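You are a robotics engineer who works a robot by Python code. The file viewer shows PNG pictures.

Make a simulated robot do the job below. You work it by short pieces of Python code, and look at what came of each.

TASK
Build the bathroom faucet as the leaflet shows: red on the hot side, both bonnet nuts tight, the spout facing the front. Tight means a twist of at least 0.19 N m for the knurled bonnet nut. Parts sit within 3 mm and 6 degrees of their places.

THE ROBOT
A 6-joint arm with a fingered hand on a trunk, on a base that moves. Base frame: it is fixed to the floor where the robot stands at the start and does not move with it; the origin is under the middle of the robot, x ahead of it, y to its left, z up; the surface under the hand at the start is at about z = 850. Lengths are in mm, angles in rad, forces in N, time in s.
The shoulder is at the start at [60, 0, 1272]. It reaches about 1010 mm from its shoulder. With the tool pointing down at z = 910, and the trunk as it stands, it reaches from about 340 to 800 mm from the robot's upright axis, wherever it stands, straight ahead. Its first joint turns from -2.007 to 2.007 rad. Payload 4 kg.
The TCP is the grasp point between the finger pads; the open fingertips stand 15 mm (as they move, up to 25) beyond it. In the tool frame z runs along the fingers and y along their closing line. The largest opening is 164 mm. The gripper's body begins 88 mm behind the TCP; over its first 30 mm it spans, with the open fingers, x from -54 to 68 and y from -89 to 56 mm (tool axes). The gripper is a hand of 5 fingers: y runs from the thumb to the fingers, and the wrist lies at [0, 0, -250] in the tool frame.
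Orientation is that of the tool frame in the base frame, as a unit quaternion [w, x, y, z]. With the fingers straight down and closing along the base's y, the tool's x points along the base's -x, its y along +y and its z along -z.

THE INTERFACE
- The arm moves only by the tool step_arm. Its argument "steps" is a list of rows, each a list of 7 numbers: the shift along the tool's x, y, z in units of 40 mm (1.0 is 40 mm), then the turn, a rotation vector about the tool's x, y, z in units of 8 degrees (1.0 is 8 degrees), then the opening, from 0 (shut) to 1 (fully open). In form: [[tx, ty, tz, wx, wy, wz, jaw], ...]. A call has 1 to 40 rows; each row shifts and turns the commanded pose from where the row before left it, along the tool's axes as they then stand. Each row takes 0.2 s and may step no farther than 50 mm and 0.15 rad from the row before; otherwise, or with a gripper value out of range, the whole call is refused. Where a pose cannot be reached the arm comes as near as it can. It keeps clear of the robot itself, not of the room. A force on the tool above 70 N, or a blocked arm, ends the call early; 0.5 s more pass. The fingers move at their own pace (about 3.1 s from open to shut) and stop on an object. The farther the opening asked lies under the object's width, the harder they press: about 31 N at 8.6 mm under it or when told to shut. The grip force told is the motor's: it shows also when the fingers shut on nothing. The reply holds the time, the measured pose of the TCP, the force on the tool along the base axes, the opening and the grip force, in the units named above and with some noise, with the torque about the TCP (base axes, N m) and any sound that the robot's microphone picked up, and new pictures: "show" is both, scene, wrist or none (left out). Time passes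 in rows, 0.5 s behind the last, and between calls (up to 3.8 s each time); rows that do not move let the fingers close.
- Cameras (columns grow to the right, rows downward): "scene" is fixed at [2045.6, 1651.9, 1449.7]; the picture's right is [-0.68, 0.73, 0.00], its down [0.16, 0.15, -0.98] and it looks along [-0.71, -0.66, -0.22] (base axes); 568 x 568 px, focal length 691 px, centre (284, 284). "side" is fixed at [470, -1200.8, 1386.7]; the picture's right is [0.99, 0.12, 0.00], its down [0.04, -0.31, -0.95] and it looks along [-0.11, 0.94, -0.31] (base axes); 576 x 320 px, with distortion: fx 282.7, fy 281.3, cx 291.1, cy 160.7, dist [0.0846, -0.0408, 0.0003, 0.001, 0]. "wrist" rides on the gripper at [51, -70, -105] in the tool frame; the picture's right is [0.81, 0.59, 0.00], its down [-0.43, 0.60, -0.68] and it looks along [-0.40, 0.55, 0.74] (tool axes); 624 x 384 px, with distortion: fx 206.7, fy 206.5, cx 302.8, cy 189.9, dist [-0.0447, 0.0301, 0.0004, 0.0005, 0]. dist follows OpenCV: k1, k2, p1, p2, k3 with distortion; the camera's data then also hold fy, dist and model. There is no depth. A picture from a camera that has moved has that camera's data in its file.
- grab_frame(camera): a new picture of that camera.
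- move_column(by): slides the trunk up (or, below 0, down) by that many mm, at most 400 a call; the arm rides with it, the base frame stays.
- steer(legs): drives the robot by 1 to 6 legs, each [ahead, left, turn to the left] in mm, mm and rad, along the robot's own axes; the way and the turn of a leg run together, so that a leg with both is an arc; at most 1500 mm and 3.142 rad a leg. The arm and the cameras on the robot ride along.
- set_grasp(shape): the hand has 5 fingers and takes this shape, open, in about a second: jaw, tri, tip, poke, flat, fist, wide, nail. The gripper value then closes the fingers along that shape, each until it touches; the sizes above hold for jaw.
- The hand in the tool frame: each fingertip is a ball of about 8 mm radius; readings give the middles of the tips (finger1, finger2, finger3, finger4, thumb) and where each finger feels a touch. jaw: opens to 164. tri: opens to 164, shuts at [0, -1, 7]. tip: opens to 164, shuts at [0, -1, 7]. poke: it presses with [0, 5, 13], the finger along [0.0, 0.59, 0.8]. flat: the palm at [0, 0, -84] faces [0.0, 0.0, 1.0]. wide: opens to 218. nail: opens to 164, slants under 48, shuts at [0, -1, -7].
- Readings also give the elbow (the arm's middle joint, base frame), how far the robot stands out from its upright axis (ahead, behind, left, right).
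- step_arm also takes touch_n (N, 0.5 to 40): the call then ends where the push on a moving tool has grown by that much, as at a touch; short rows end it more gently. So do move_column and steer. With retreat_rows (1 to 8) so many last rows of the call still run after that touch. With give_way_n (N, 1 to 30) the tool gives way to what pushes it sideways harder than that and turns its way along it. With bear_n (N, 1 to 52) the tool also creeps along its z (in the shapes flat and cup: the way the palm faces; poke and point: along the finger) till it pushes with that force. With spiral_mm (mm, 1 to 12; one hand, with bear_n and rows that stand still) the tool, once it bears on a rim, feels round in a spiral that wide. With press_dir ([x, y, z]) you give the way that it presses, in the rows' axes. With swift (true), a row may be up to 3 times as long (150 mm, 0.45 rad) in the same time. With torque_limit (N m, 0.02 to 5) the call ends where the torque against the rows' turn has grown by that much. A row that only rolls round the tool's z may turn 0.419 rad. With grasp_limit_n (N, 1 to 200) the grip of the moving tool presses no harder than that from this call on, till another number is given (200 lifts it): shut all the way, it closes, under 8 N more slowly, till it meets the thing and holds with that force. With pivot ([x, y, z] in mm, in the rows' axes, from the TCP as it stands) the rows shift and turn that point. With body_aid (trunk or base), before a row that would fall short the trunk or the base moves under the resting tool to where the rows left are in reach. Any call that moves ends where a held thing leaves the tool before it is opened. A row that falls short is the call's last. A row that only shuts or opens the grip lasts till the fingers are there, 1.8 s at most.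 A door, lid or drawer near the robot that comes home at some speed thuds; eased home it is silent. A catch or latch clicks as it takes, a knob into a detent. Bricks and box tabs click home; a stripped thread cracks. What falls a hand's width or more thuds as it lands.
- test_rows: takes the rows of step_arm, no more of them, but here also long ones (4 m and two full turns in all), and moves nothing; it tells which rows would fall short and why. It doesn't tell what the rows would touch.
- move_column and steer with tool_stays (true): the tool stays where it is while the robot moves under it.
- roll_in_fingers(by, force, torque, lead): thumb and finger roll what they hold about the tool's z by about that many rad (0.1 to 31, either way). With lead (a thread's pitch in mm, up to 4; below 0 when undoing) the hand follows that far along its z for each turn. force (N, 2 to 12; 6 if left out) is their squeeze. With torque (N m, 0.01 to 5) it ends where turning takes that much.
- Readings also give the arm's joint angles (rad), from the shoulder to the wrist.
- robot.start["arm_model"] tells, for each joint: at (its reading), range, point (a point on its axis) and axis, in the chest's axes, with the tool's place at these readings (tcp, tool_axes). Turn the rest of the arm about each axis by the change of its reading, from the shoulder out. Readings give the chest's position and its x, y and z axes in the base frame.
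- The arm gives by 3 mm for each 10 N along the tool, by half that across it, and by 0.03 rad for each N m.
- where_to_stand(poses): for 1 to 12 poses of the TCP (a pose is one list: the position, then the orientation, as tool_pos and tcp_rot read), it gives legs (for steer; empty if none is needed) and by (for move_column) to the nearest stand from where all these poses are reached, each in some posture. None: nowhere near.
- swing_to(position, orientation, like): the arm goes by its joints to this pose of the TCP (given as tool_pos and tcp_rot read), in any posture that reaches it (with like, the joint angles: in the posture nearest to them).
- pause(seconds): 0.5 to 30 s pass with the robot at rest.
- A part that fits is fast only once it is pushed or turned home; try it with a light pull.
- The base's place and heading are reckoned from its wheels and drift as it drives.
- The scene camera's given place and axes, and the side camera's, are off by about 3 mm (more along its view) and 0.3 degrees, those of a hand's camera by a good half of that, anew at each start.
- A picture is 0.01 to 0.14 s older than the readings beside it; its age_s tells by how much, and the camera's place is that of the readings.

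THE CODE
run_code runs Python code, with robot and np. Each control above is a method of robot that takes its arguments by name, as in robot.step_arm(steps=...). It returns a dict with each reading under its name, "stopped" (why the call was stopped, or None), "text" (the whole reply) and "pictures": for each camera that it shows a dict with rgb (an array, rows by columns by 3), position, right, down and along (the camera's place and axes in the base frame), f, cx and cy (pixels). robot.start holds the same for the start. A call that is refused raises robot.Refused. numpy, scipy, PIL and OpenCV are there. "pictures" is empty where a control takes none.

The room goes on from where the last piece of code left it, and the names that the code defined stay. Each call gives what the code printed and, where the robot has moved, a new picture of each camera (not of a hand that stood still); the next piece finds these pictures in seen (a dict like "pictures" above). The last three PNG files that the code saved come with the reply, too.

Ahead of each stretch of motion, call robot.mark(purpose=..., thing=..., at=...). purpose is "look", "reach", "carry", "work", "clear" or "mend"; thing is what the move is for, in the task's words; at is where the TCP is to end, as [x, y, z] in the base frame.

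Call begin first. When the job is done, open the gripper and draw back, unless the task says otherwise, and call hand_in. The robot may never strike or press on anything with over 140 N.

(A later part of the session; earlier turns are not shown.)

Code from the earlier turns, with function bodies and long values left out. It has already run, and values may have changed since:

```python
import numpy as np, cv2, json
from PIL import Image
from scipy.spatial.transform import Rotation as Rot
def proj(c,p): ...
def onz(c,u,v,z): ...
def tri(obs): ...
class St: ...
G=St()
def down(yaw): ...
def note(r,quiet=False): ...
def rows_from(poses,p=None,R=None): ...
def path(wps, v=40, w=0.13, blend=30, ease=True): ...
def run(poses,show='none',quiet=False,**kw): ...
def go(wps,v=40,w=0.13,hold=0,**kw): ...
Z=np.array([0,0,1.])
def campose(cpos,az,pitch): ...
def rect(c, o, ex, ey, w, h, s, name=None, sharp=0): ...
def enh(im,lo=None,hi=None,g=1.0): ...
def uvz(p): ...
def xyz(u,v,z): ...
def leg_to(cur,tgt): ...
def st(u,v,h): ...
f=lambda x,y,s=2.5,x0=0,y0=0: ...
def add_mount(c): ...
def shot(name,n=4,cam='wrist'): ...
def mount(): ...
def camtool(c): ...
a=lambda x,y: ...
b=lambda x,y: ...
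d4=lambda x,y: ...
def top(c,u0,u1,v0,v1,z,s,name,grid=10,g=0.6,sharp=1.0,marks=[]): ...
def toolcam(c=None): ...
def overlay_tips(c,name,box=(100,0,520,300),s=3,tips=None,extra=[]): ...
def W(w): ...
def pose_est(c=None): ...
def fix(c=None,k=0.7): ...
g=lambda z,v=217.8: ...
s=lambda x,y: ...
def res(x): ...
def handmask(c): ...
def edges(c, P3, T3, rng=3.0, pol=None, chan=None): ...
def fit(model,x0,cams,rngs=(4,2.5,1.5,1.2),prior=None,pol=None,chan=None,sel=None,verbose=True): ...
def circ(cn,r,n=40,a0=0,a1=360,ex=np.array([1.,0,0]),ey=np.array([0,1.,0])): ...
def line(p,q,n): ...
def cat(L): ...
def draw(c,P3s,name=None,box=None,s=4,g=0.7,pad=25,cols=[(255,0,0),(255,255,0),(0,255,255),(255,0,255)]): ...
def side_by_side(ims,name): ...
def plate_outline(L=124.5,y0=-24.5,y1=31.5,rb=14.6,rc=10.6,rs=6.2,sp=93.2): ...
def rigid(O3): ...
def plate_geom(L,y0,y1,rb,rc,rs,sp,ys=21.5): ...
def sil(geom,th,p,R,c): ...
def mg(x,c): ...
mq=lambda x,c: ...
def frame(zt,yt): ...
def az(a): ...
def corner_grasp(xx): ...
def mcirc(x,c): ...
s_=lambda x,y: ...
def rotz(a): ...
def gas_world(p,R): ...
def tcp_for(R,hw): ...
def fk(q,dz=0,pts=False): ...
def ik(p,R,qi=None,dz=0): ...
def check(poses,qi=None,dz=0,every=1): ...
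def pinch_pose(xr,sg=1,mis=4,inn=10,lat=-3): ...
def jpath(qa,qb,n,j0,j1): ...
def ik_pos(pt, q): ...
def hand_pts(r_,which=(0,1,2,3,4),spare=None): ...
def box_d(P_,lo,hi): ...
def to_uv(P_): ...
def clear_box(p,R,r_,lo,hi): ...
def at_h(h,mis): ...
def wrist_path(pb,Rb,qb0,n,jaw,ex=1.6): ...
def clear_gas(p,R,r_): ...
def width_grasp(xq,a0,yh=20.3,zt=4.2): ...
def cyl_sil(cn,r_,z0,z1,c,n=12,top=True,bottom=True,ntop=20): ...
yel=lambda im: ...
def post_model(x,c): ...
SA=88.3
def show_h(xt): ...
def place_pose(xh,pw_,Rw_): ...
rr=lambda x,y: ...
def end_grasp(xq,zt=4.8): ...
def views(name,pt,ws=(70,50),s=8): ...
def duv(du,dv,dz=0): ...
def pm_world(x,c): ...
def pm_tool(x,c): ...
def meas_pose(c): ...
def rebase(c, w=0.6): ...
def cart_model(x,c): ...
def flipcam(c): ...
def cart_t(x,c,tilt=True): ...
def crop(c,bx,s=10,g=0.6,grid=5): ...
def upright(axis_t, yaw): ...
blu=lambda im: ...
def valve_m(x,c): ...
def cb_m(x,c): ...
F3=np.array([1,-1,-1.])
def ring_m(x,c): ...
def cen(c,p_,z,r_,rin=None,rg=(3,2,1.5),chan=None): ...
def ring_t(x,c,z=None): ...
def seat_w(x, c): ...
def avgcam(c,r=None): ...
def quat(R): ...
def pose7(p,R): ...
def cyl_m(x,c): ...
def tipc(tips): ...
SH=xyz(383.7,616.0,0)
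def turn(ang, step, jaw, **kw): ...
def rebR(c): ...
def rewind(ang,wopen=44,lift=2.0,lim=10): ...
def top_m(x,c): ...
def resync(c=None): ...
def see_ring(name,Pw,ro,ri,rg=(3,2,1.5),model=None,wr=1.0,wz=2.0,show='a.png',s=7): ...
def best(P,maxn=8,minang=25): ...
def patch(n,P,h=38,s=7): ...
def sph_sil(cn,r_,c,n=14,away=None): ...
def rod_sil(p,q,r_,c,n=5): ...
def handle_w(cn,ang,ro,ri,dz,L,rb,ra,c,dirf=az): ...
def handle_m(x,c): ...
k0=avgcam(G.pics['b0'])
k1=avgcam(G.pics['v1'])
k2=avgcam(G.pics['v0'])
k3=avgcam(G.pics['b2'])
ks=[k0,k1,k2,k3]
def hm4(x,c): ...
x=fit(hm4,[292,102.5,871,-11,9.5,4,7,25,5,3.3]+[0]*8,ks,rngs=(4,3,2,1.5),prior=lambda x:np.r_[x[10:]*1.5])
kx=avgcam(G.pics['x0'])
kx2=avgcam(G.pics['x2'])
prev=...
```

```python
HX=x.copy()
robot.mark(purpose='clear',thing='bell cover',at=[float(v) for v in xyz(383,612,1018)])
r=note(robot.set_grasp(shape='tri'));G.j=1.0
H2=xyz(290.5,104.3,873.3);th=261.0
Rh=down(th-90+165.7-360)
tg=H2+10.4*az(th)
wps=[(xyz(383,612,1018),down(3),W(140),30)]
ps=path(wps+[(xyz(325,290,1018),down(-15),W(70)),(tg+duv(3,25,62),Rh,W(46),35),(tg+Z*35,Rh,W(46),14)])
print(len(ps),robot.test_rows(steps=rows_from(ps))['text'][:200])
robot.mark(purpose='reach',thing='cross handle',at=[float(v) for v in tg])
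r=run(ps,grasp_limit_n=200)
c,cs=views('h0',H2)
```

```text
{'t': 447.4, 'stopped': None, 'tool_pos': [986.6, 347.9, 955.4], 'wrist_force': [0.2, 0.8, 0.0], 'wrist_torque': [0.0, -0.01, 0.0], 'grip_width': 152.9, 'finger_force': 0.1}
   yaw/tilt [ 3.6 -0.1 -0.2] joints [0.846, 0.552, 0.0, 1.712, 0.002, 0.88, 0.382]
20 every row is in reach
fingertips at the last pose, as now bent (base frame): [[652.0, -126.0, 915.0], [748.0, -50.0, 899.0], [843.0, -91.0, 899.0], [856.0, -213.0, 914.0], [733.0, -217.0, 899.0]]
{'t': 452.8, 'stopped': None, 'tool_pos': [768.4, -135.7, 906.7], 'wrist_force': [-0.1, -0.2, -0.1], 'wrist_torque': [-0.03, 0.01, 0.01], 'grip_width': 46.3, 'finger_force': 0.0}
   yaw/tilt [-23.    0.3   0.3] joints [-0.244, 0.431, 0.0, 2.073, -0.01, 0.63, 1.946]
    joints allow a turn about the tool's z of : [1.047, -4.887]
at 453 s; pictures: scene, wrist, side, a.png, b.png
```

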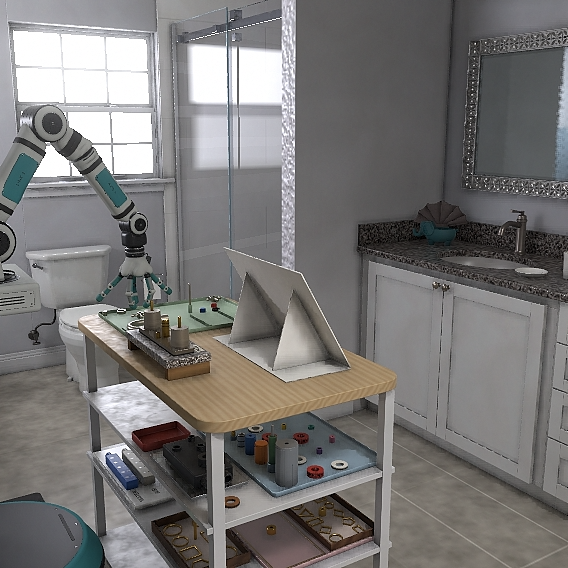

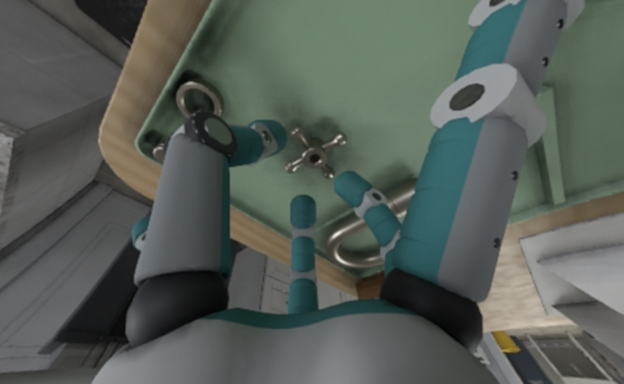

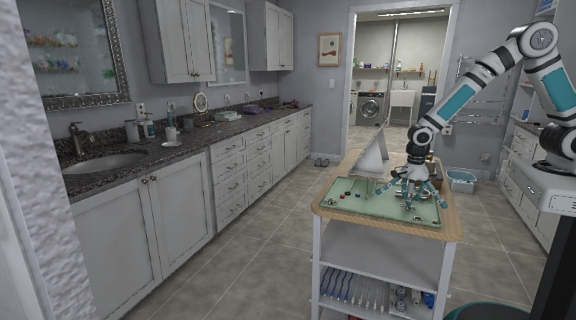

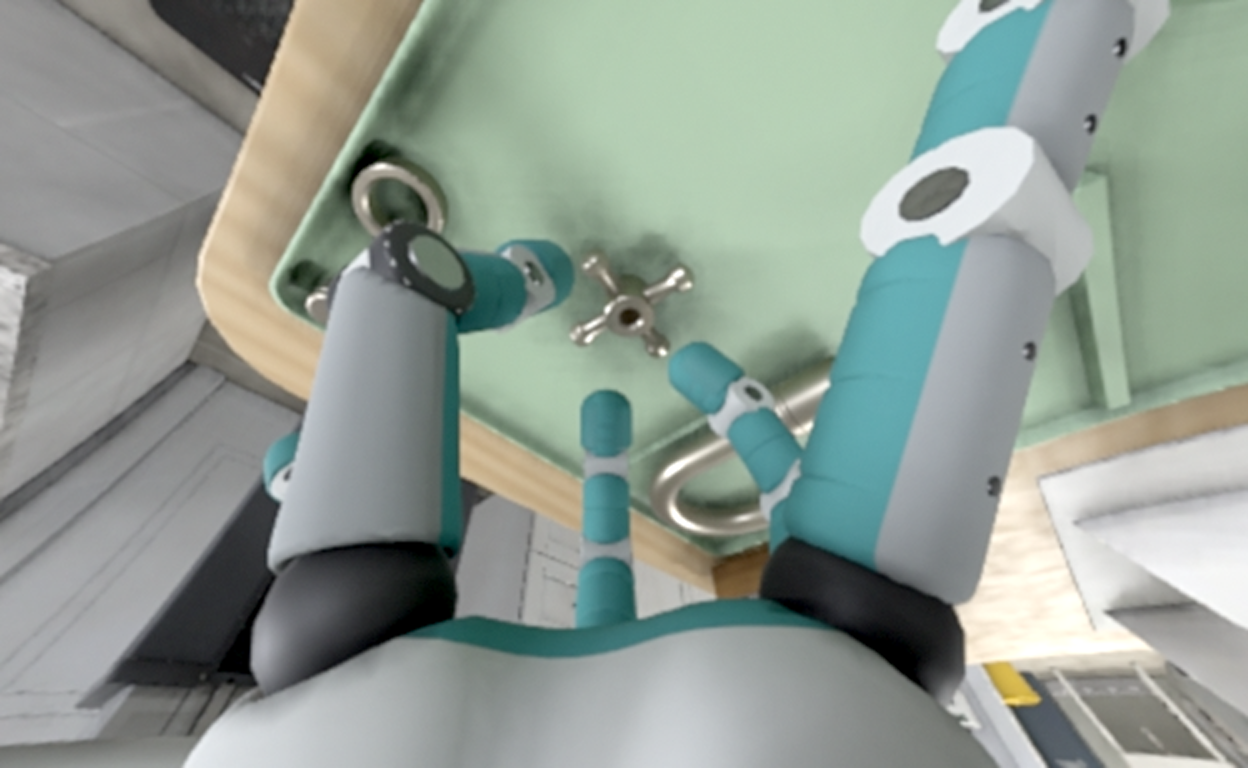

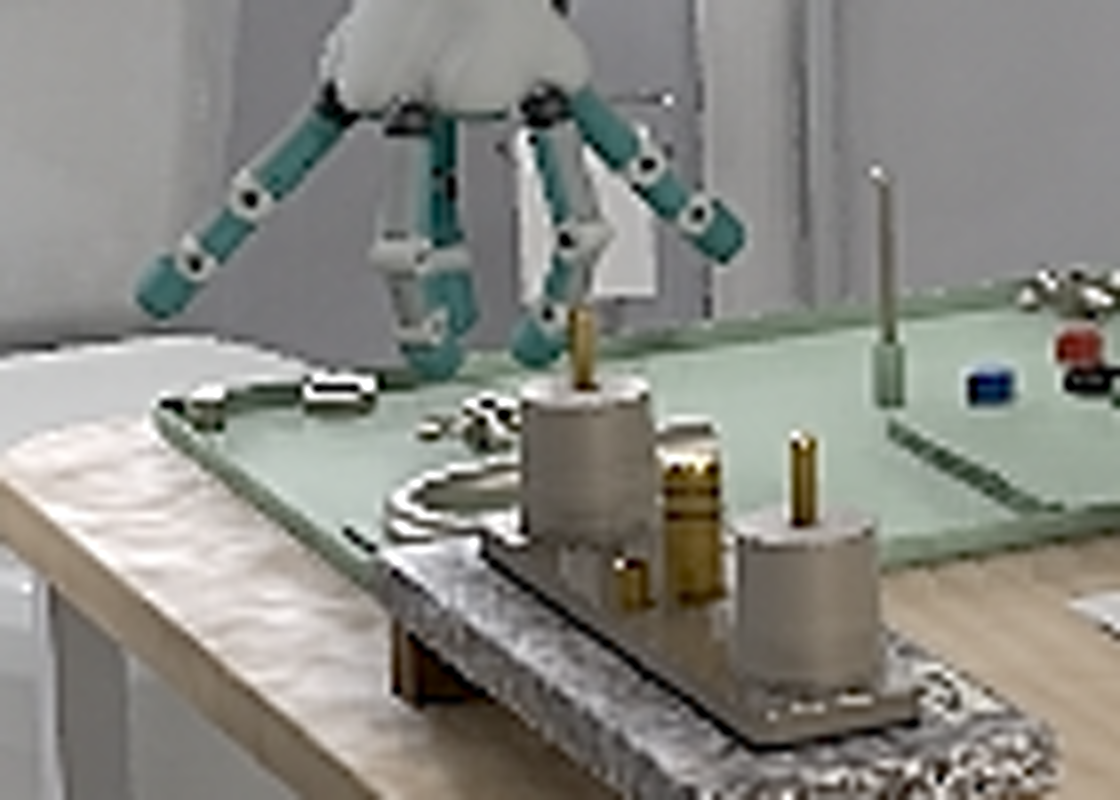

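```python
k4=avgcam(c);ks=[k0,k1,k2,k3,k4]
x=fit(hm4,list(HX)+[0,0],ks,rngs=(4,3,2,1.5),prior=lambda x:np.r_[x[10:]*2.5])
np.set_printoptions(suppress=True)
print(x.round(2));print('tool',uvz(camtool(k4)[0]),uvz(G.p))
draw(k4,[hm4(x,k4)[0]],'a.png',s=10,pad=10)
HX=x.copy()
```

```text
fit n [93, 80, 85, 87, 99] rms px 0.47
[290.26 104.38 873.95 -10.99  10.01   3.94   5.64  24.26   4.09   2.83
   0.37  -0.04  -0.54  -0.92  -0.39  -0.25   0.55   0.74   0.02   0.47]
tool [292.8  93.5 906.5] [288.9  94.  908.3]
at 453 s; pictures: a.png
```

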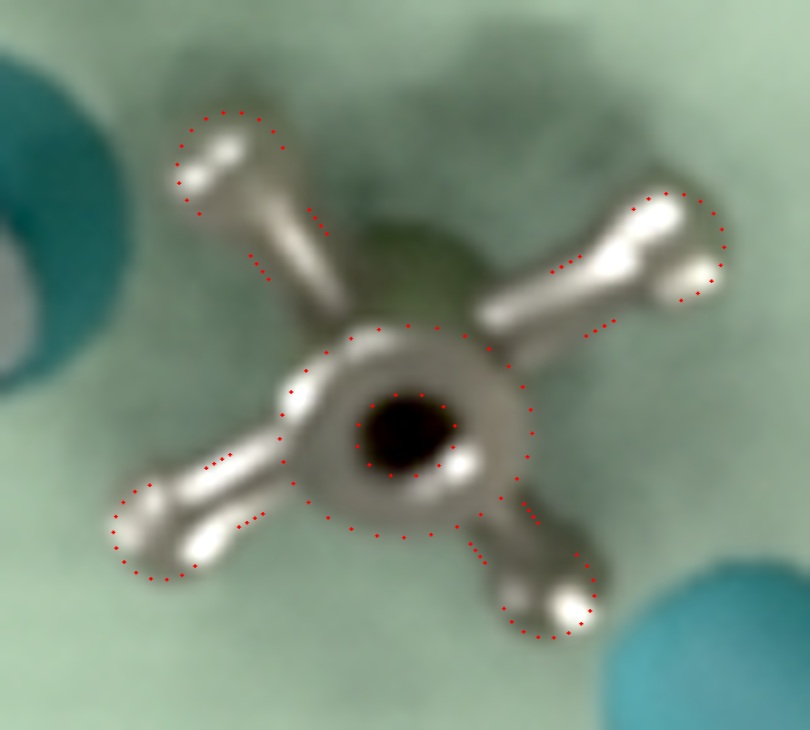

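```python
def grn(im): 
    im=im.astype(np.float32);return 255*(im[...,1]-0.5*(im[...,0]+im[...,2]))/(im.sum(-1)/3+10)
cn=xyz(x[0]+x[18],x[1]+x[19],0)
d=k4['position'][:2]-cn[:2];a0=np.degrees(np.arctan2(d[1],d[0]))
xx=x.copy();xx[6:10]=[6.5,24.5,5,3.3];xx[3]=-10.5
draw(k4,[hm4(xx,k4)[0],circ(cn+Z*854,10,12,a0-60,a0+60)[0],circ(cn+Z*858,10,12,a0-60,a0+60)[0]],'a.png',s=12,pad=8,g=1.0)
```

```text
at 453 s; pictures: a.png
```

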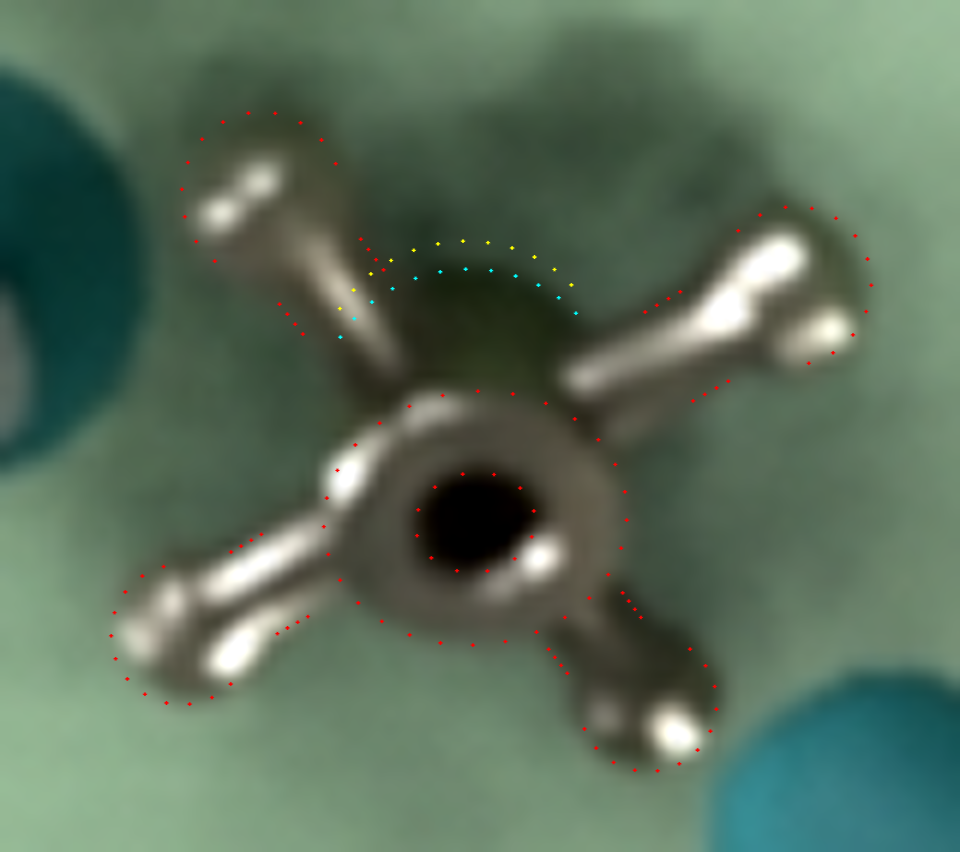

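```python
resync(c)
th=259.5;Rh=down(th-90+165.7-360);H2=xyz(291.0,105.3,872.5);tg=H2+10.4*az(th)
e=tg-G.p;e[2]=0;pe=G.p*np.array([1,1,0])+0.9*e
r=go([(pe+Z*890,Rh,W(46),10),(pe+Z*872,Rh,W(46),5)],touch_n=3)
c=shot('h1',3);k=avgcam(c)
def hfix(x,c): return handle_w(xyz(x[0],x[1],x[2]),x[3],x[4],0.4*x[4],0.65*x[4],2.44*x[4],0.48*x[4],0.32*x[4],c)
y=fit(hfix,[291,105.3,872.5,-10.5,10],[k],rngs=(4,3,2,1.5),prior=lambda x:np.array([(x[4]-9.95)*30]))
p_,R_=camtool(k);print(y.round(2),'tool',uvz(p_),'hub in tool',R_.inv().apply(xyz(*y[:3])-p_).round(1),r['fingertips'])
draw(k,[hfix(y,k)[0]],'a.png',s=8,pad=25,g=0.8)
```

```text
{'t': 454.9, 'stopped': None, 'tool_pos': [764.4, -133.5, 871.7], 'wrist_force': [0.2, -0.2, -0.9], 'wrist_torque': [-0.01, 0.02, -0.02], 'grip_width': 46.2, 'finger_force': 0.0}
   yaw/tilt [-25.   -0.1   0.1] joints [-0.236, 0.518, 0.0, 2.053, 0.002, 0.571, 1.96]
    joints allow a turn about the tool's z of : [1.047, -4.887]
fit n [81] rms px 0.5
[294.98 110.85 864.37 -12.     9.95] tool [288.1  94.4 871.9] hub in tool [-3.7 17.4  7.6] [[111.9, -36.5, -11.2], [18.1, 24.6, 6.5], [-18.1, 25.6, 6.6], [-112.9, -37.0, -11.1], [-0.5, -30.9, 7.3]]
at 455 s; pictures: scene, wrist, side, a.png
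```

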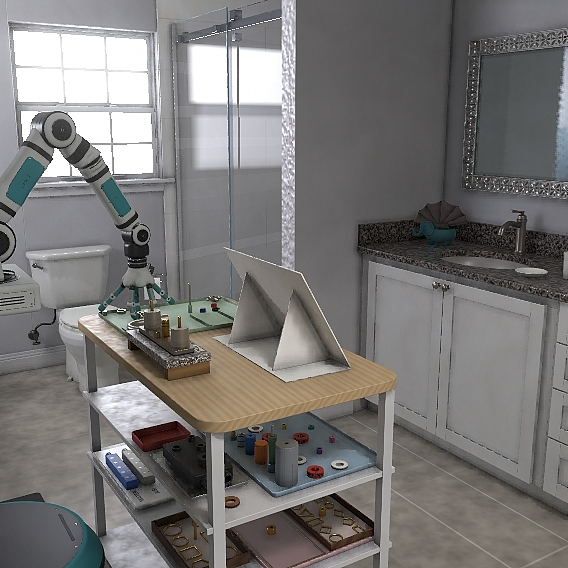

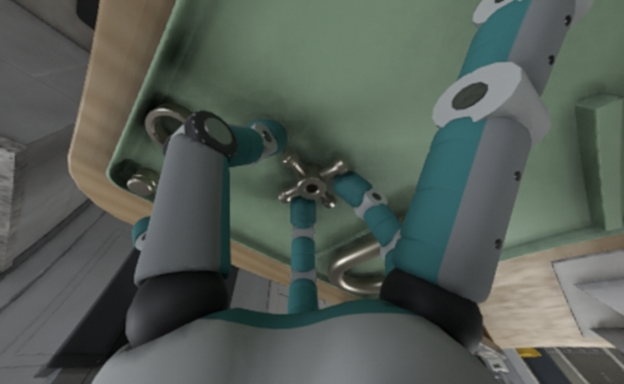

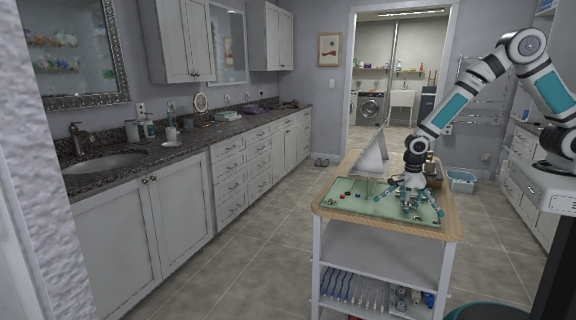

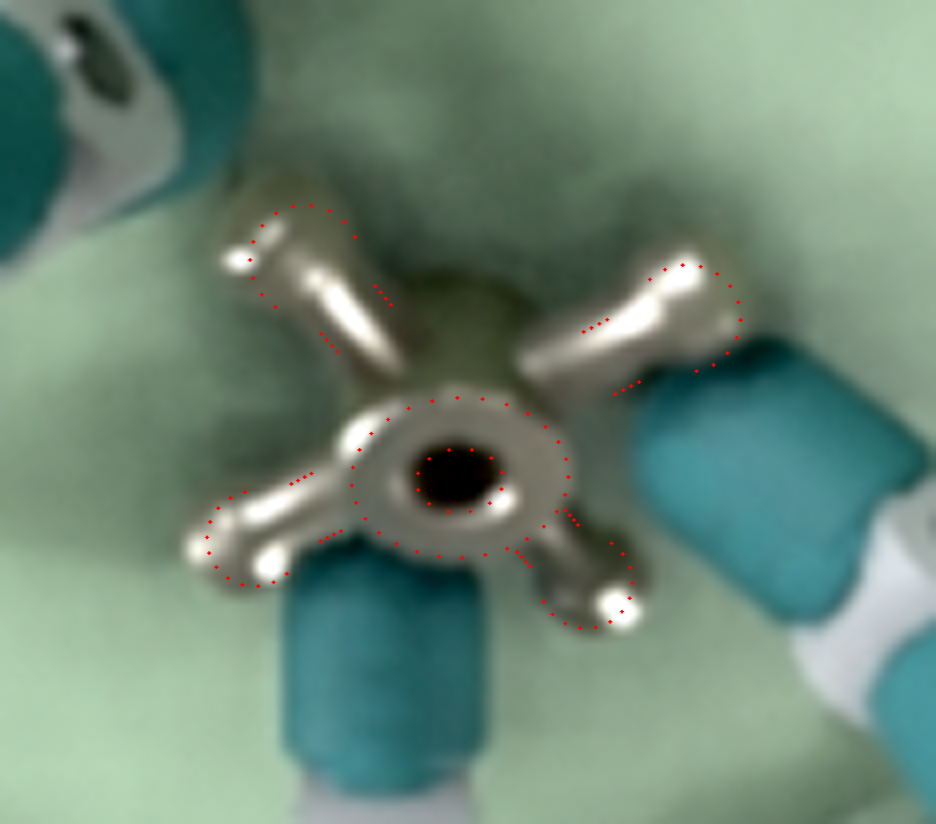

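```python
def holec(k,P,rad=6):
    q=proj(k,P);im=k['rgbf'].mean(-1)
    for it in range(3):
        yy,xx=np.mgrid[0:384,0:624];m=((xx-q[0])**2+(yy-q[1])**2<rad**2)
        lo=im[m].min();w=np.clip(lo+0.5*(np.percentile(im[m],75)-lo)-im,0,None)*m
        q=np.array([(w*xx).sum()/w.sum(),(w*yy).sum()/w.sum()])
    return q
obs=[(kk,*holec(kk,H2,rr)) for kk,rr in [(k0,10),(k3,9),(k1,14),(k2,12),(k4,8),(k,8)]]
P,e=tri(obs);print(uvz(P),e,[np.round(o[1:],1) for o in obs])
for zz in (871,873):
    Q=onz(k,*obs[-1][1:],zz);print(zz,uvz(Q),R_.inv().apply(Q-p_).round(1))
Q=uvz(onz(k,*obs[-1][1:],872.5))
draw(k,[hfix([Q[0],Q[1],872.5,-10.5,10],k)[0]],'a.png',s=8,pad=25,g=0.8)
```

```text
[290.3 104.2 873.1] [0.5, 0.9, 1.1, 0.3, 0.7, 0.8] [array([358. ,  50.1]), array([354.7,  40.4]), array([453.6,  31.4]), array([437.2,  29. ]), array([314.1, 157.8]), array([311.3, 187.9])]
871 [290.7 105.6 871. ] [-0.5 11.5  1. ]
873 [289.4 104.3 873. ] [ 0.5 10.  -1.1]
at 455 s; pictures: a.png
```

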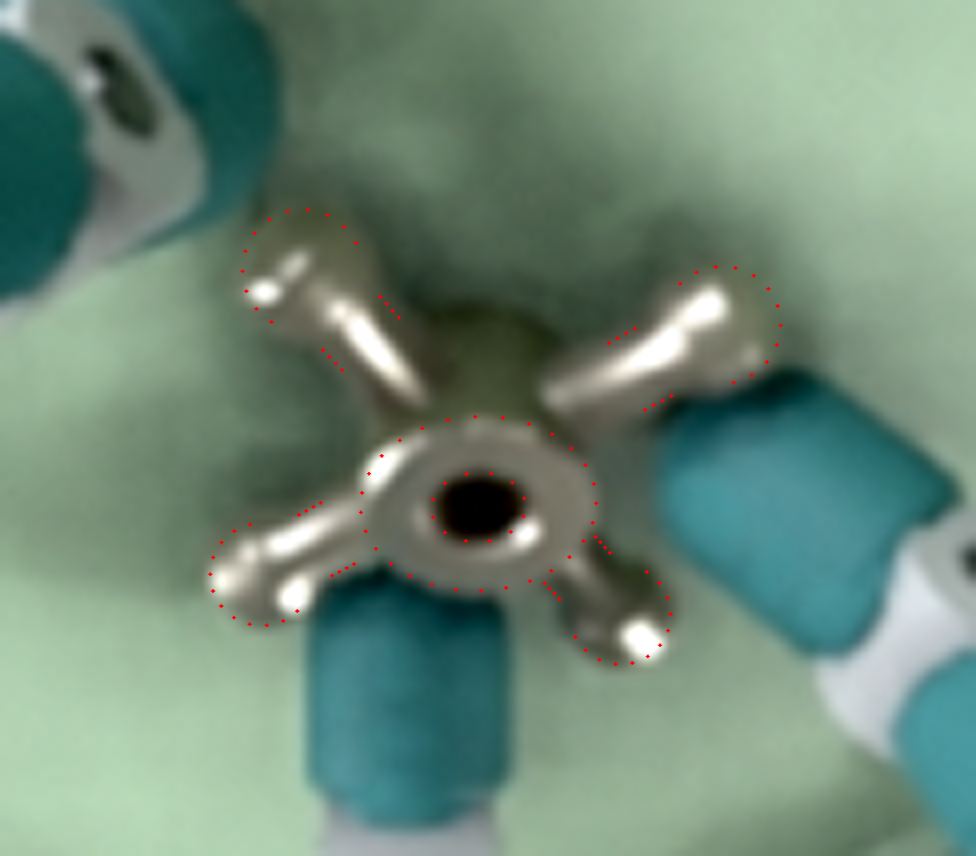

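```python
r=run([(G.p,G.R,0)]*3,grasp_limit_n=14)
print(r['fingertips'])
c=shot('h2',3);k=avgcam(c);p_,R_=camtool(k)
q=holec(k,H2,8);Q=onz(k,*q,872.5);print(q,uvz(Q),R_.inv().apply(Q-p_).round(1));Q=uvz(Q)
draw(k,[hfix([Q[0],Q[1],872.5,-10.5,10],k)[0]],'a.png',s=8,pad=25,g=0.8)
```

```text
{'t': 456.4, 'stopped': None, 'tool_pos': [764.4, -133.5, 871.5], 'wrist_force': [0.4, -0.7, -0.8], 'wrist_torque': [0.0, 0.02, -0.01], 'grip_width': 33.8, 'finger_force': 13.7}
   yaw/tilt [-25.   -0.1   0.1] joints [-0.236, 0.518, 0.0, 2.053, 0.002, 0.571, 1.96]
    mean force : [0.02, -0.19, 0.23]
    touch : [None, [12.2, 14.3, 6.1], [-12.0, 14.7, 7.5], None, [0.3, -18.0, 6.3]]
    joints allow a turn about the tool's z of : [1.047, -4.887]
[[100.7, -33.2, -0.8], [13.1, 19.9, 6.4], [-13.6, 20.1, 5.8], [-103.5, -33.0, -2.6], [0.2, -23.0, 6.0]]
[311.88504907 189.01645881] [290.1 105.5 872.5] [ 0.  11.2 -0.8]
at 456 s; pictures: scene, wrist, side, a.png
```

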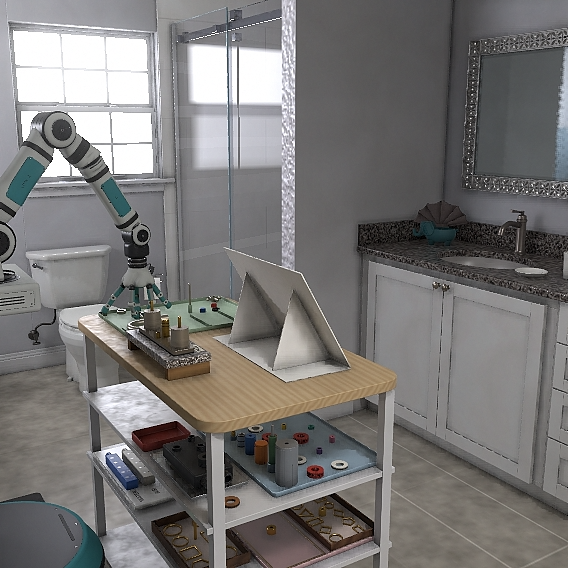

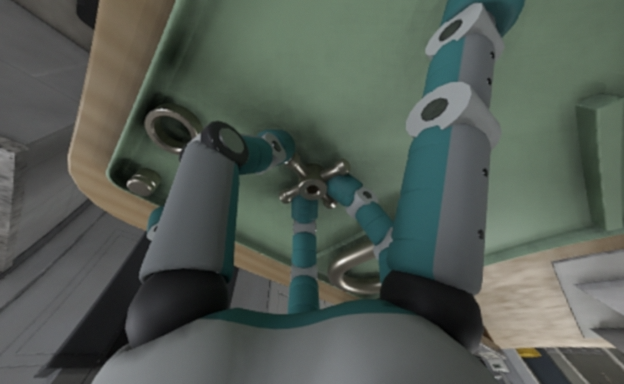

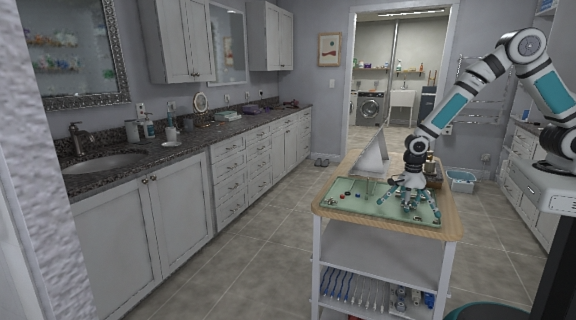

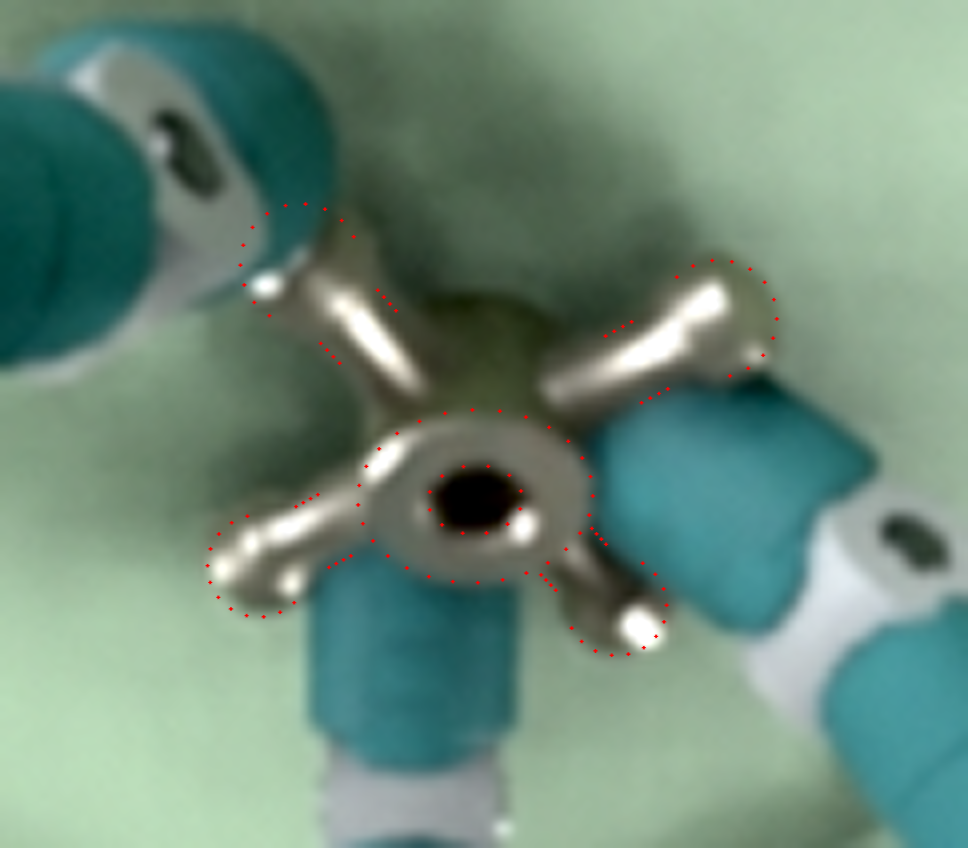

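```python
thp=SA+270;Rp=down(thp-90+165.7-360)
hub_t=np.array([0,11.2,-0.8])
tgp=SH-Rp.apply(hub_t)*np.array([1,1,0])
robot.mark(purpose='carry',thing='cross handle',at=[float(tgp[0]),float(tgp[1]),982.])
r=go([(G.p+Z*10,G.R,0,5),(G.p+Z*35,G.R,0,14)])
print(r['fingertips'])
c=shot('h3',3);k=avgcam(c);p_,R_=camtool(k)
q=holec(k,p_+R_.apply(hub_t),8);zz=p_[2]+0.8;Q=onz(k,*q,zz);print(q,uvz(Q),R_.inv().apply(Q-p_).round(1));Q=uvz(Q)
draw(k,[hfix([Q[0],Q[1],zz,-10.5,10],k)[0]],'a.png',s=8,pad=25,g=0.8)
```

```text
{'t': 457.8, 'stopped': None, 'tool_pos': [764.7, -132.8, 907.3], 'wrist_force': [-0.2, -0.2, -0.1], 'wrist_torque': [-0.02, 0.0, 0.01], 'grip_width': 33.4, 'finger_force': 13.9}
   yaw/tilt [-25.   -0.1   0. ] joints [-0.236, 0.44, 0.0, 2.056, 0.002, 0.646, 1.96]
    touch : [None, [13.2, 14.7, 6.3], [-13.4, 13.8, 7.5], None, [0.0, -18.7, 5.8]]
    joints allow a turn about the tool's z of : [1.047, -4.887]
[[89.9, -28.6, 4.5], [13.1, 19.9, 6.4], [-14.3, 20.2, 6.1], [-89.1, -29.3, 5.1], [0.2, -23.0, 6.0]]
[311.67561732 188.89362861] [289.7 105.6 907.6] [ 0.  11.  -0.8]
at 458 s; pictures: scene, wrist, side, a.png
```

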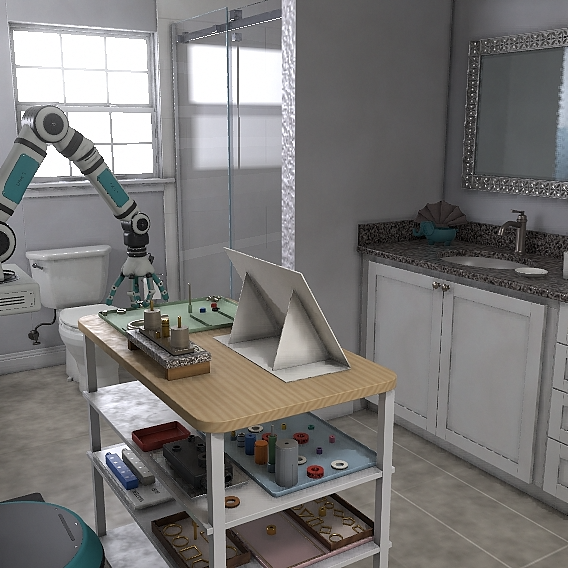

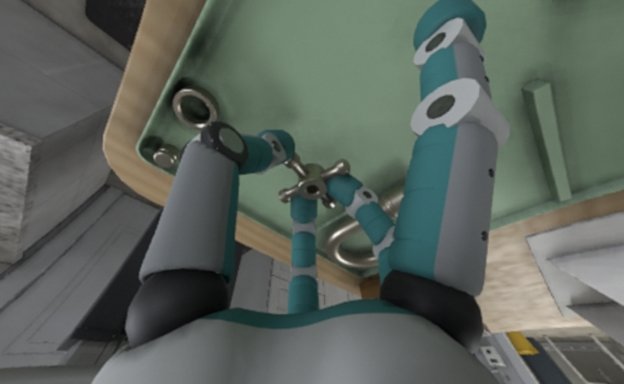

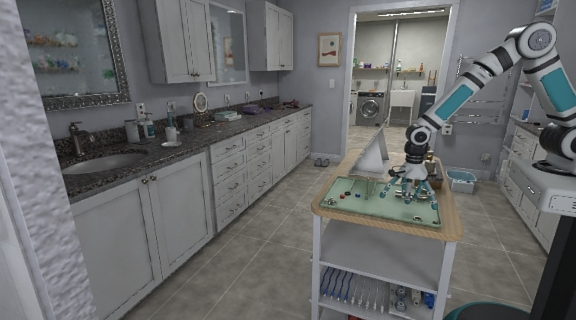

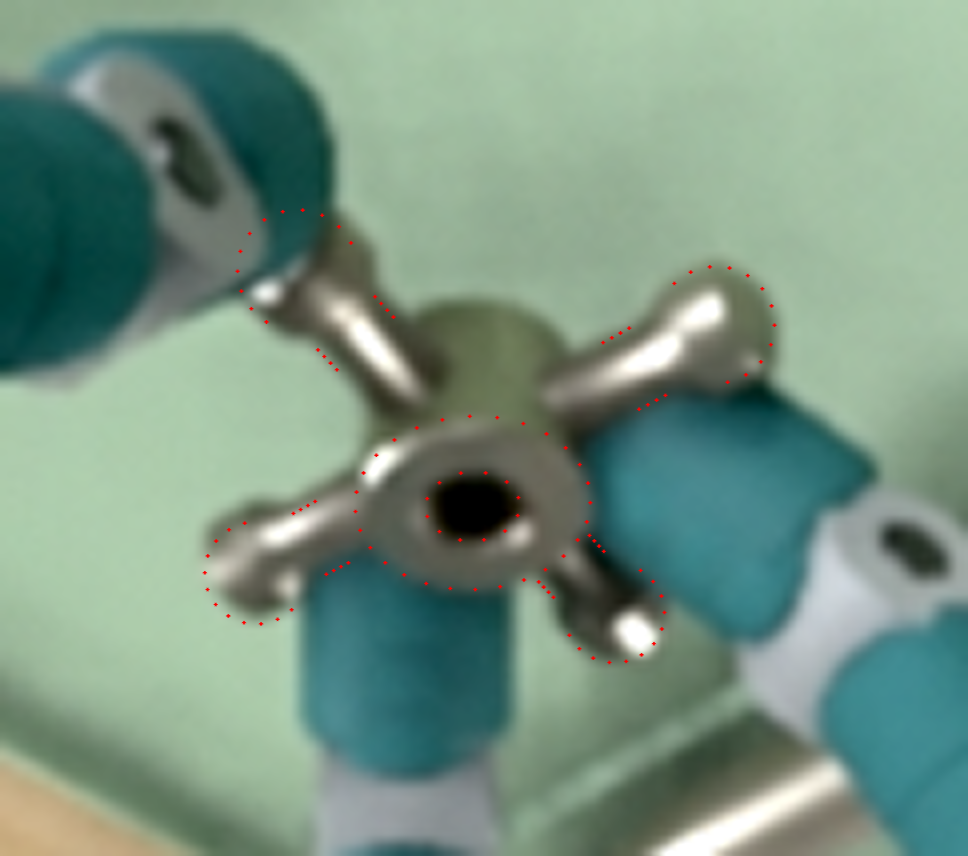

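```python
def handle_t(x,c,S=1.0,hub=True):
    cn=np.array(x[:3]);Rr=Rot.from_rotvec([x[4],x[5],0])*Rot.from_euler('z',x[3],degrees=True)
    ex,ey,ez=Rr.as_matrix().T;dz,L,rb,ra,hh=x[6:11]
    Ls=[circ(cn,4.0,12,0,360,ex,ey),circ(cn,10,16,0,360,ex,ey)]
    for a in (ex,ey,-ex,-ey):
        b=cn+a*L-ez*dz
        Ls+=[sph_sil(b,rb,c,14,a),rod_sil(cn-ez*dz+a*15,b-a*5.5,ra,c,3)]
    d=c['position']-cn;a0=np.degrees(np.arctan2(d@ey,d@ex))
    Ls.append(circ(cn-ez*hh,10,12,a0-25,a0+50,ex,ey) if hub else circ(cn,10,2,0,360,ex,ey))
    return cat(Ls)
f_=flipcam(c)
bg=np.median(c['rgbf'][140:152,305:335].reshape(-1,3),0);print(bg)
def dbg(im):
    n=im/(im.sum(-1,keepdims=True)+5);b=bg/bg.sum()
    return np.minimum(np.linalg.norm(n-b,axis=-1)*900+np.maximum(0,bg.mean()-im.mean(-1))*1.0,70)+np.clip(22-im.mean(-1),0,22)*2
x0=np.array([0,-11,0.8,2,0,0,6.5,24.4,4.8,3.2,17])
def selh(c,P3,pt):
    m=np.ones(len(P3),bool);m[12:28]=False
    hm=cv2.dilate(c['hm'].astype(np.uint8),np.ones((2,2),np.uint8))>0;ii=pt.round().astype(int)
    return m&~hm[ii[:,1],ii[:,0]]
pr=lambda x:np.r_[(x[2]-0.8)*2,x[4]*10,x[5]*10,(x[6:11]-x0[6:11])*np.array([1,3,2,2,1])]
y=fit(handle_t,x0,[f_],rngs=(2.5,2,1.5,1.2),prior=pr,chan=dbg,sel=selh);print(y.round(3),np.degrees(y[4:6]).round(1))
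im=draw(f_,[handle_t(y,f_)[0]],None,s=9,pad=12,g=0.8)
Image.fromarray(im).save('a.png')
```

```text
[ 92.16667  108.666664  92.333336]
fit n [66] rms px 0.37
[ -0.561 -11.477   0.759  -0.136  -0.003  -0.046   7.743  24.22    5.198
   3.507  16.978] [-0.1 -2.6]
at 458 s; pictures: a.png
```

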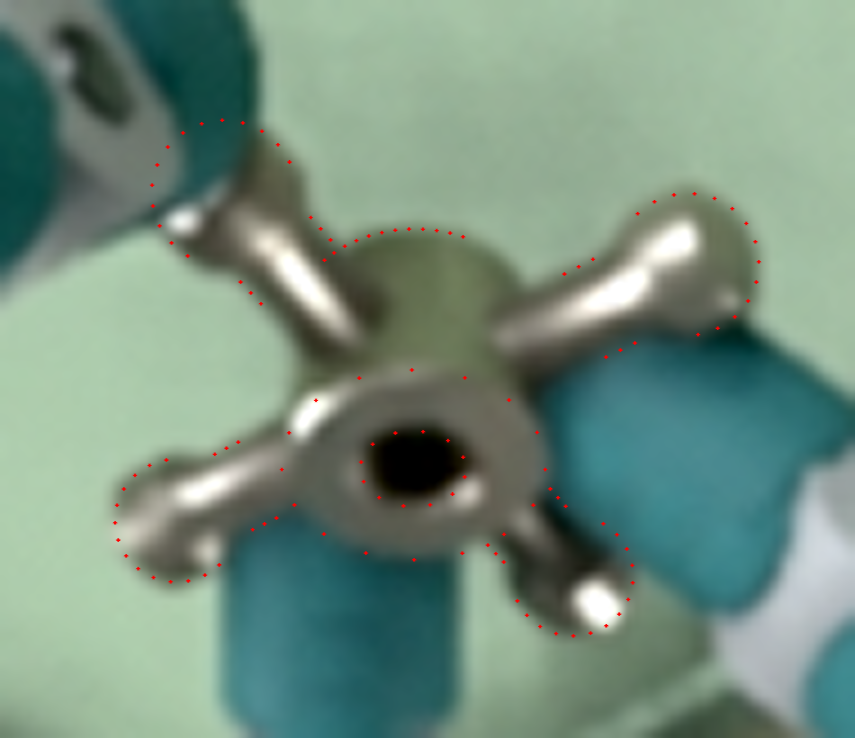

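```python
hb=np.array([0.1,11.2,16.2])
tgp=SH-Rp.apply(hb)*np.array([1,1,0])
print(uvz(tgp))
ps=path([(xyz(315,230,1000),down(10),0),(xyz(350,400,1040),down(45),0),(tgp+duv(-5,-28,1036),Rp,0,30),(tgp+Z*1024,Rp,0,12)])
print(len(ps),robot.test_rows(steps=rows_from(ps))['text'][:60])
r=run(ps)
c,cs=views('h4',SH+Z*995,ws=(35,28),s=14)
```

```text
[394.9 615.7   0. ]
20 every row is in reach
fingertips at the last pose, as now be
{'t': 463.0, 'stopped': None, 'tool_pos': [995.6, 345.1, 1022.8], 'wrist_force': [-0.8, -1.1, -0.3], 'wrist_torque': [0.0, -0.01, -0.02], 'grip_width': 32.1, 'finger_force': 14.6}
   yaw/tilt [74.   0.2 -0. ] joints [0.86, 0.438, 0.0, 1.693, 0.0, 1.012, -0.86]
    touch : [None, [13.0, 13.9, 6.1], [-13.9, 12.9, 7.6], None, [0.0, -18.8, 6.6]]
    joints allow a turn about the tool's z of : [3.84, -2.094]
at 463 s; pictures: scene, wrist, side, a.png, b.png
```

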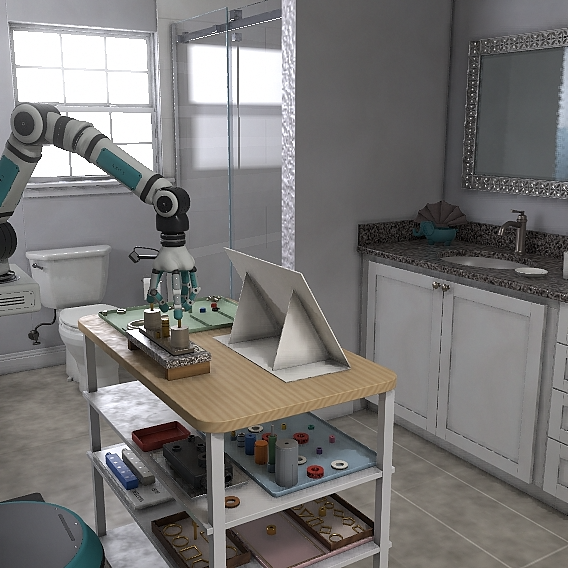

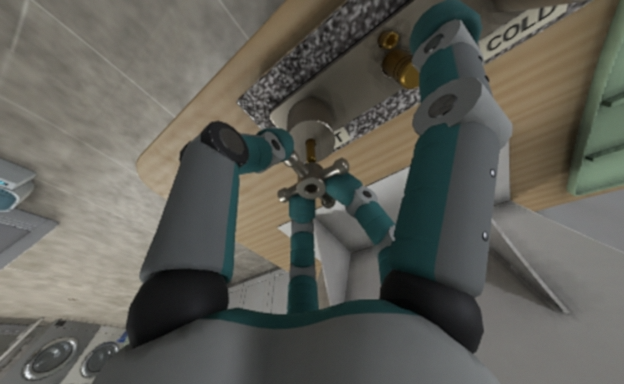

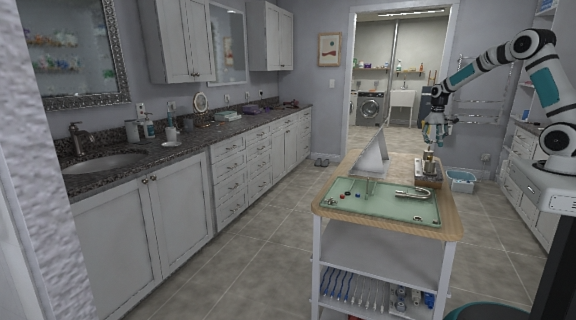

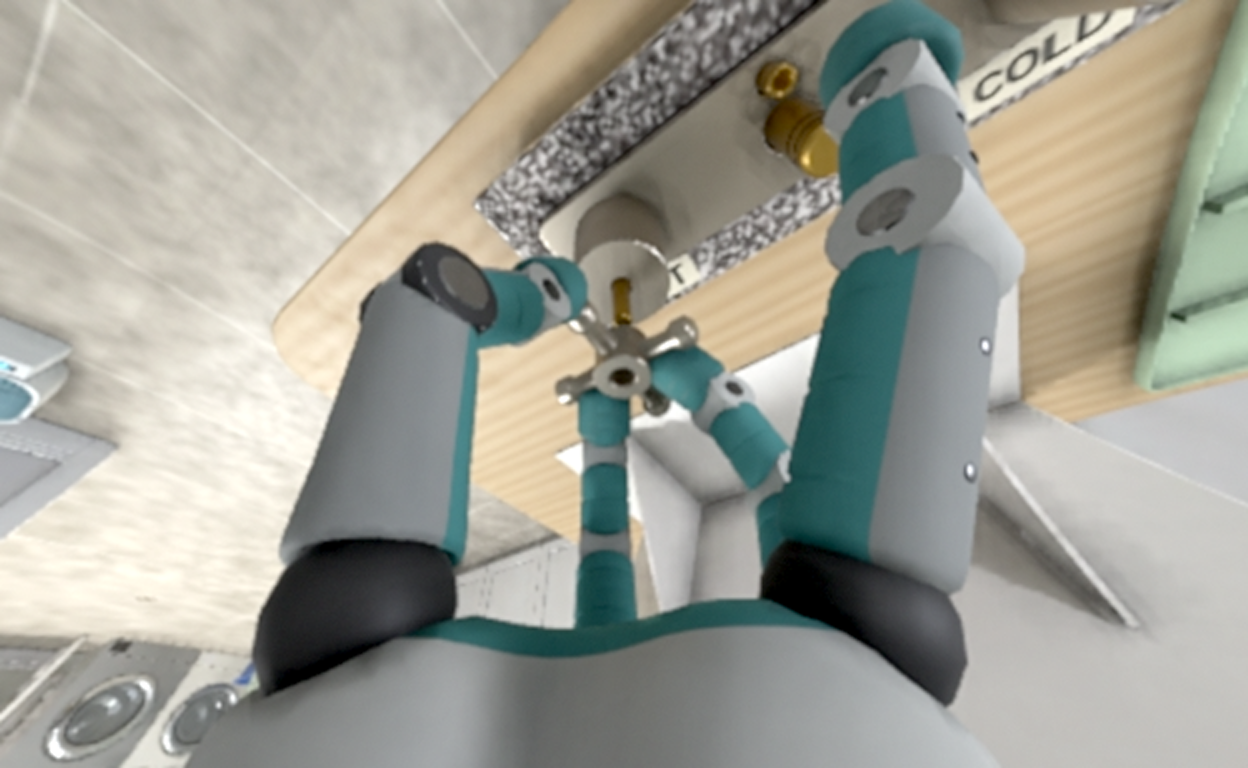

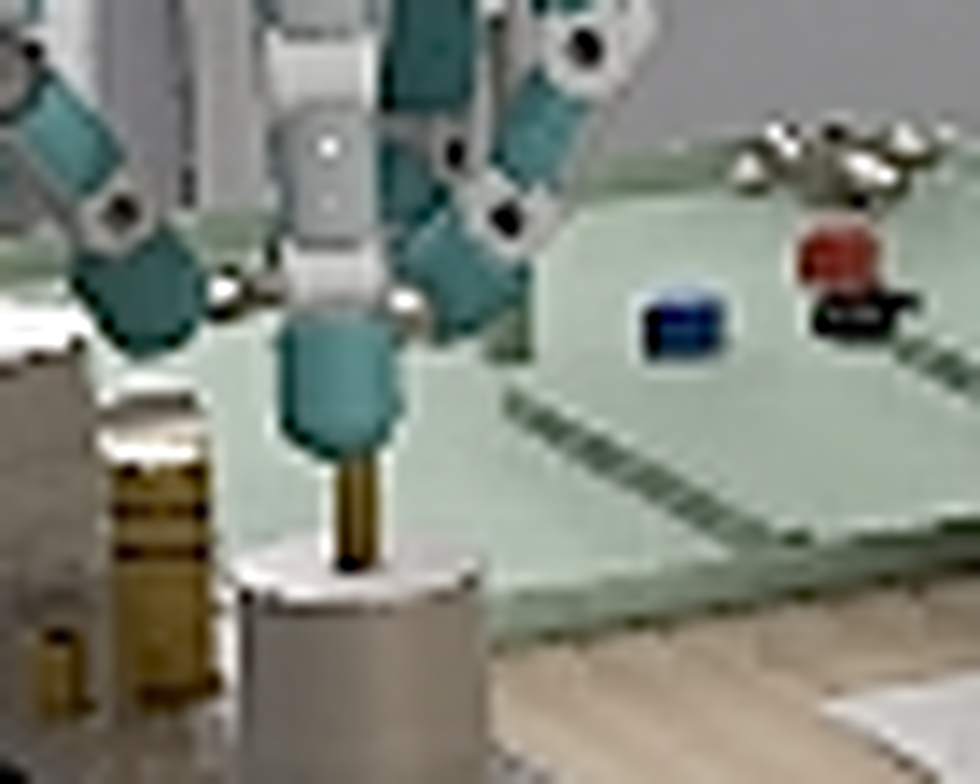

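```python
k=avgcam(c);p_,R_=camtool(k);f_=flipcam(c)
print('tool',uvz(p_),uvz(G.p))
t=R_.inv().apply(SH+Z*964.5-p_)*F3;print(t.round(1))
def bell_t(x,c):
    cn=np.array([x[0],x[1],x[2]]);d=c['position'][:2]-cn[:2];a0=np.degrees(np.arctan2(d[1],d[0]))
    return cat([circ(cn,x[3],30,a0-40,a0+130),cyl_sil(cn,3.6,x[2]+3,x[2]+22,c,n=10,top=False,bottom=False),circ(cn,4.2,6,a0-60,a0+60)])
xb=fit(bell_t,[t[0],t[1],t[2],21.8],[f_],rngs=(3,2,1.5),prior=lambda x:np.array([(x[2]-t[2])*3]));print(xb.round(2))
q=holec(k,p_+R_.apply(hub_t),7);Q=onz(f_,*q,0.8);print(q,Q.round(2))
y2=y.copy();y2[:2]+=Q[:2]-np.array([0,-11.0])
cn=np.array([xb[0],xb[1],0])
draw(f_,[bell_t(xb,f_)[0],handle_t(y2,f_)[0],circ(cn+Z*(xb[2]+28.5),3.6,12)[0]],'a.png',s=10,pad=10,g=0.8)
```

```text
tool [ 393.1  615.6 1024.1] [ 394.9  615.7 1024. ]
[ -0.3  -9.5 -59.6]
fit n [41] rms px 0.33
[  0.93 -10.28 -59.65  21.22]
[310.76880219 187.94653577] [ 0.01 -9.89  0.8 ]
at 463 s; pictures: a.png
```

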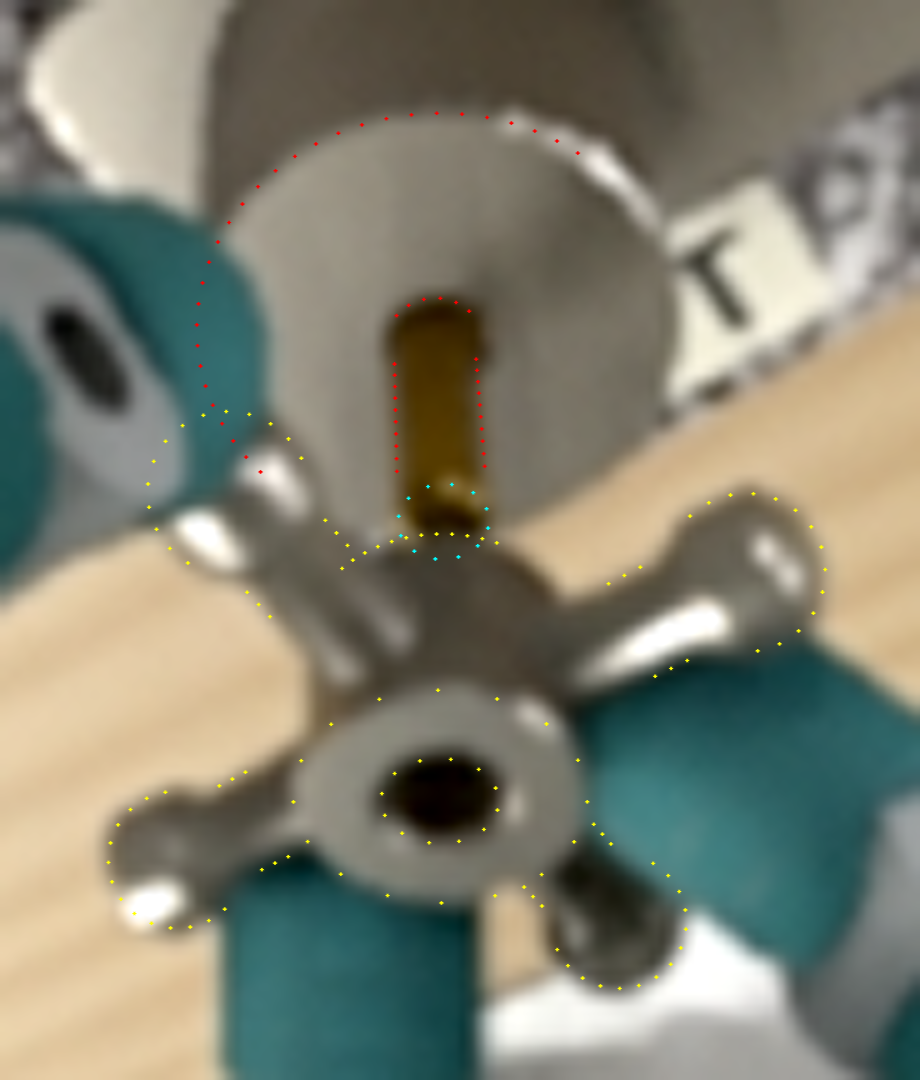

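```python
resync(c)
p0=G.p*np.array([1,1,0])+R_.apply([0.8,0.1,0])*np.array([1,1,0])
r=go([(p0+Z*1013,Rp,0,6),(p0+Z*1004,Rp,0,3),(p0+Z*976,Rp,0,5)],touch_n=3)
print(uvz(G.p))
c=shot('h5',3);k=avgcam(c);f_=flipcam(c)
Image.fromarray(crop(c,(265,125,365,225),s=9,g=0.8,grid=10)).save('a.png')
```

```text
{'t': 465.9, 'stopped': "stopped in row 12: the force on the tool changed by as much as was asked; the commanded pose now lies on the row's line, as far along as the tool got", 'tool_pos': [995.8, 344.8, 982.1], 'wrist_force': [0.3, 0.4, -0.2], 'wrist_torque': [0.03, 0.02, -0.01], 'grip_width': 32.7, 'finger_force': 14.1}
   yaw/tilt [74.   0.2 -0. ] joints [0.86, 0.496, 0.0, 1.724, 0.0, 0.923, -0.859]
    touch : [None, [14.5, 13.3, 7.5], [-14.8, 12.9, 6.8], None, [-0.8, -18.4, 7.1]]
    joints allow a turn about the tool's z of : [3.84, -2.094]
    stopped in row 12 : the force on the tool changed by as much as was asked; the commanded pose now lies on the row's line, as far along as the tool got
[392.8 615.9 982.1]
at 466 s; pictures: scene, wrist, side, a.png
```

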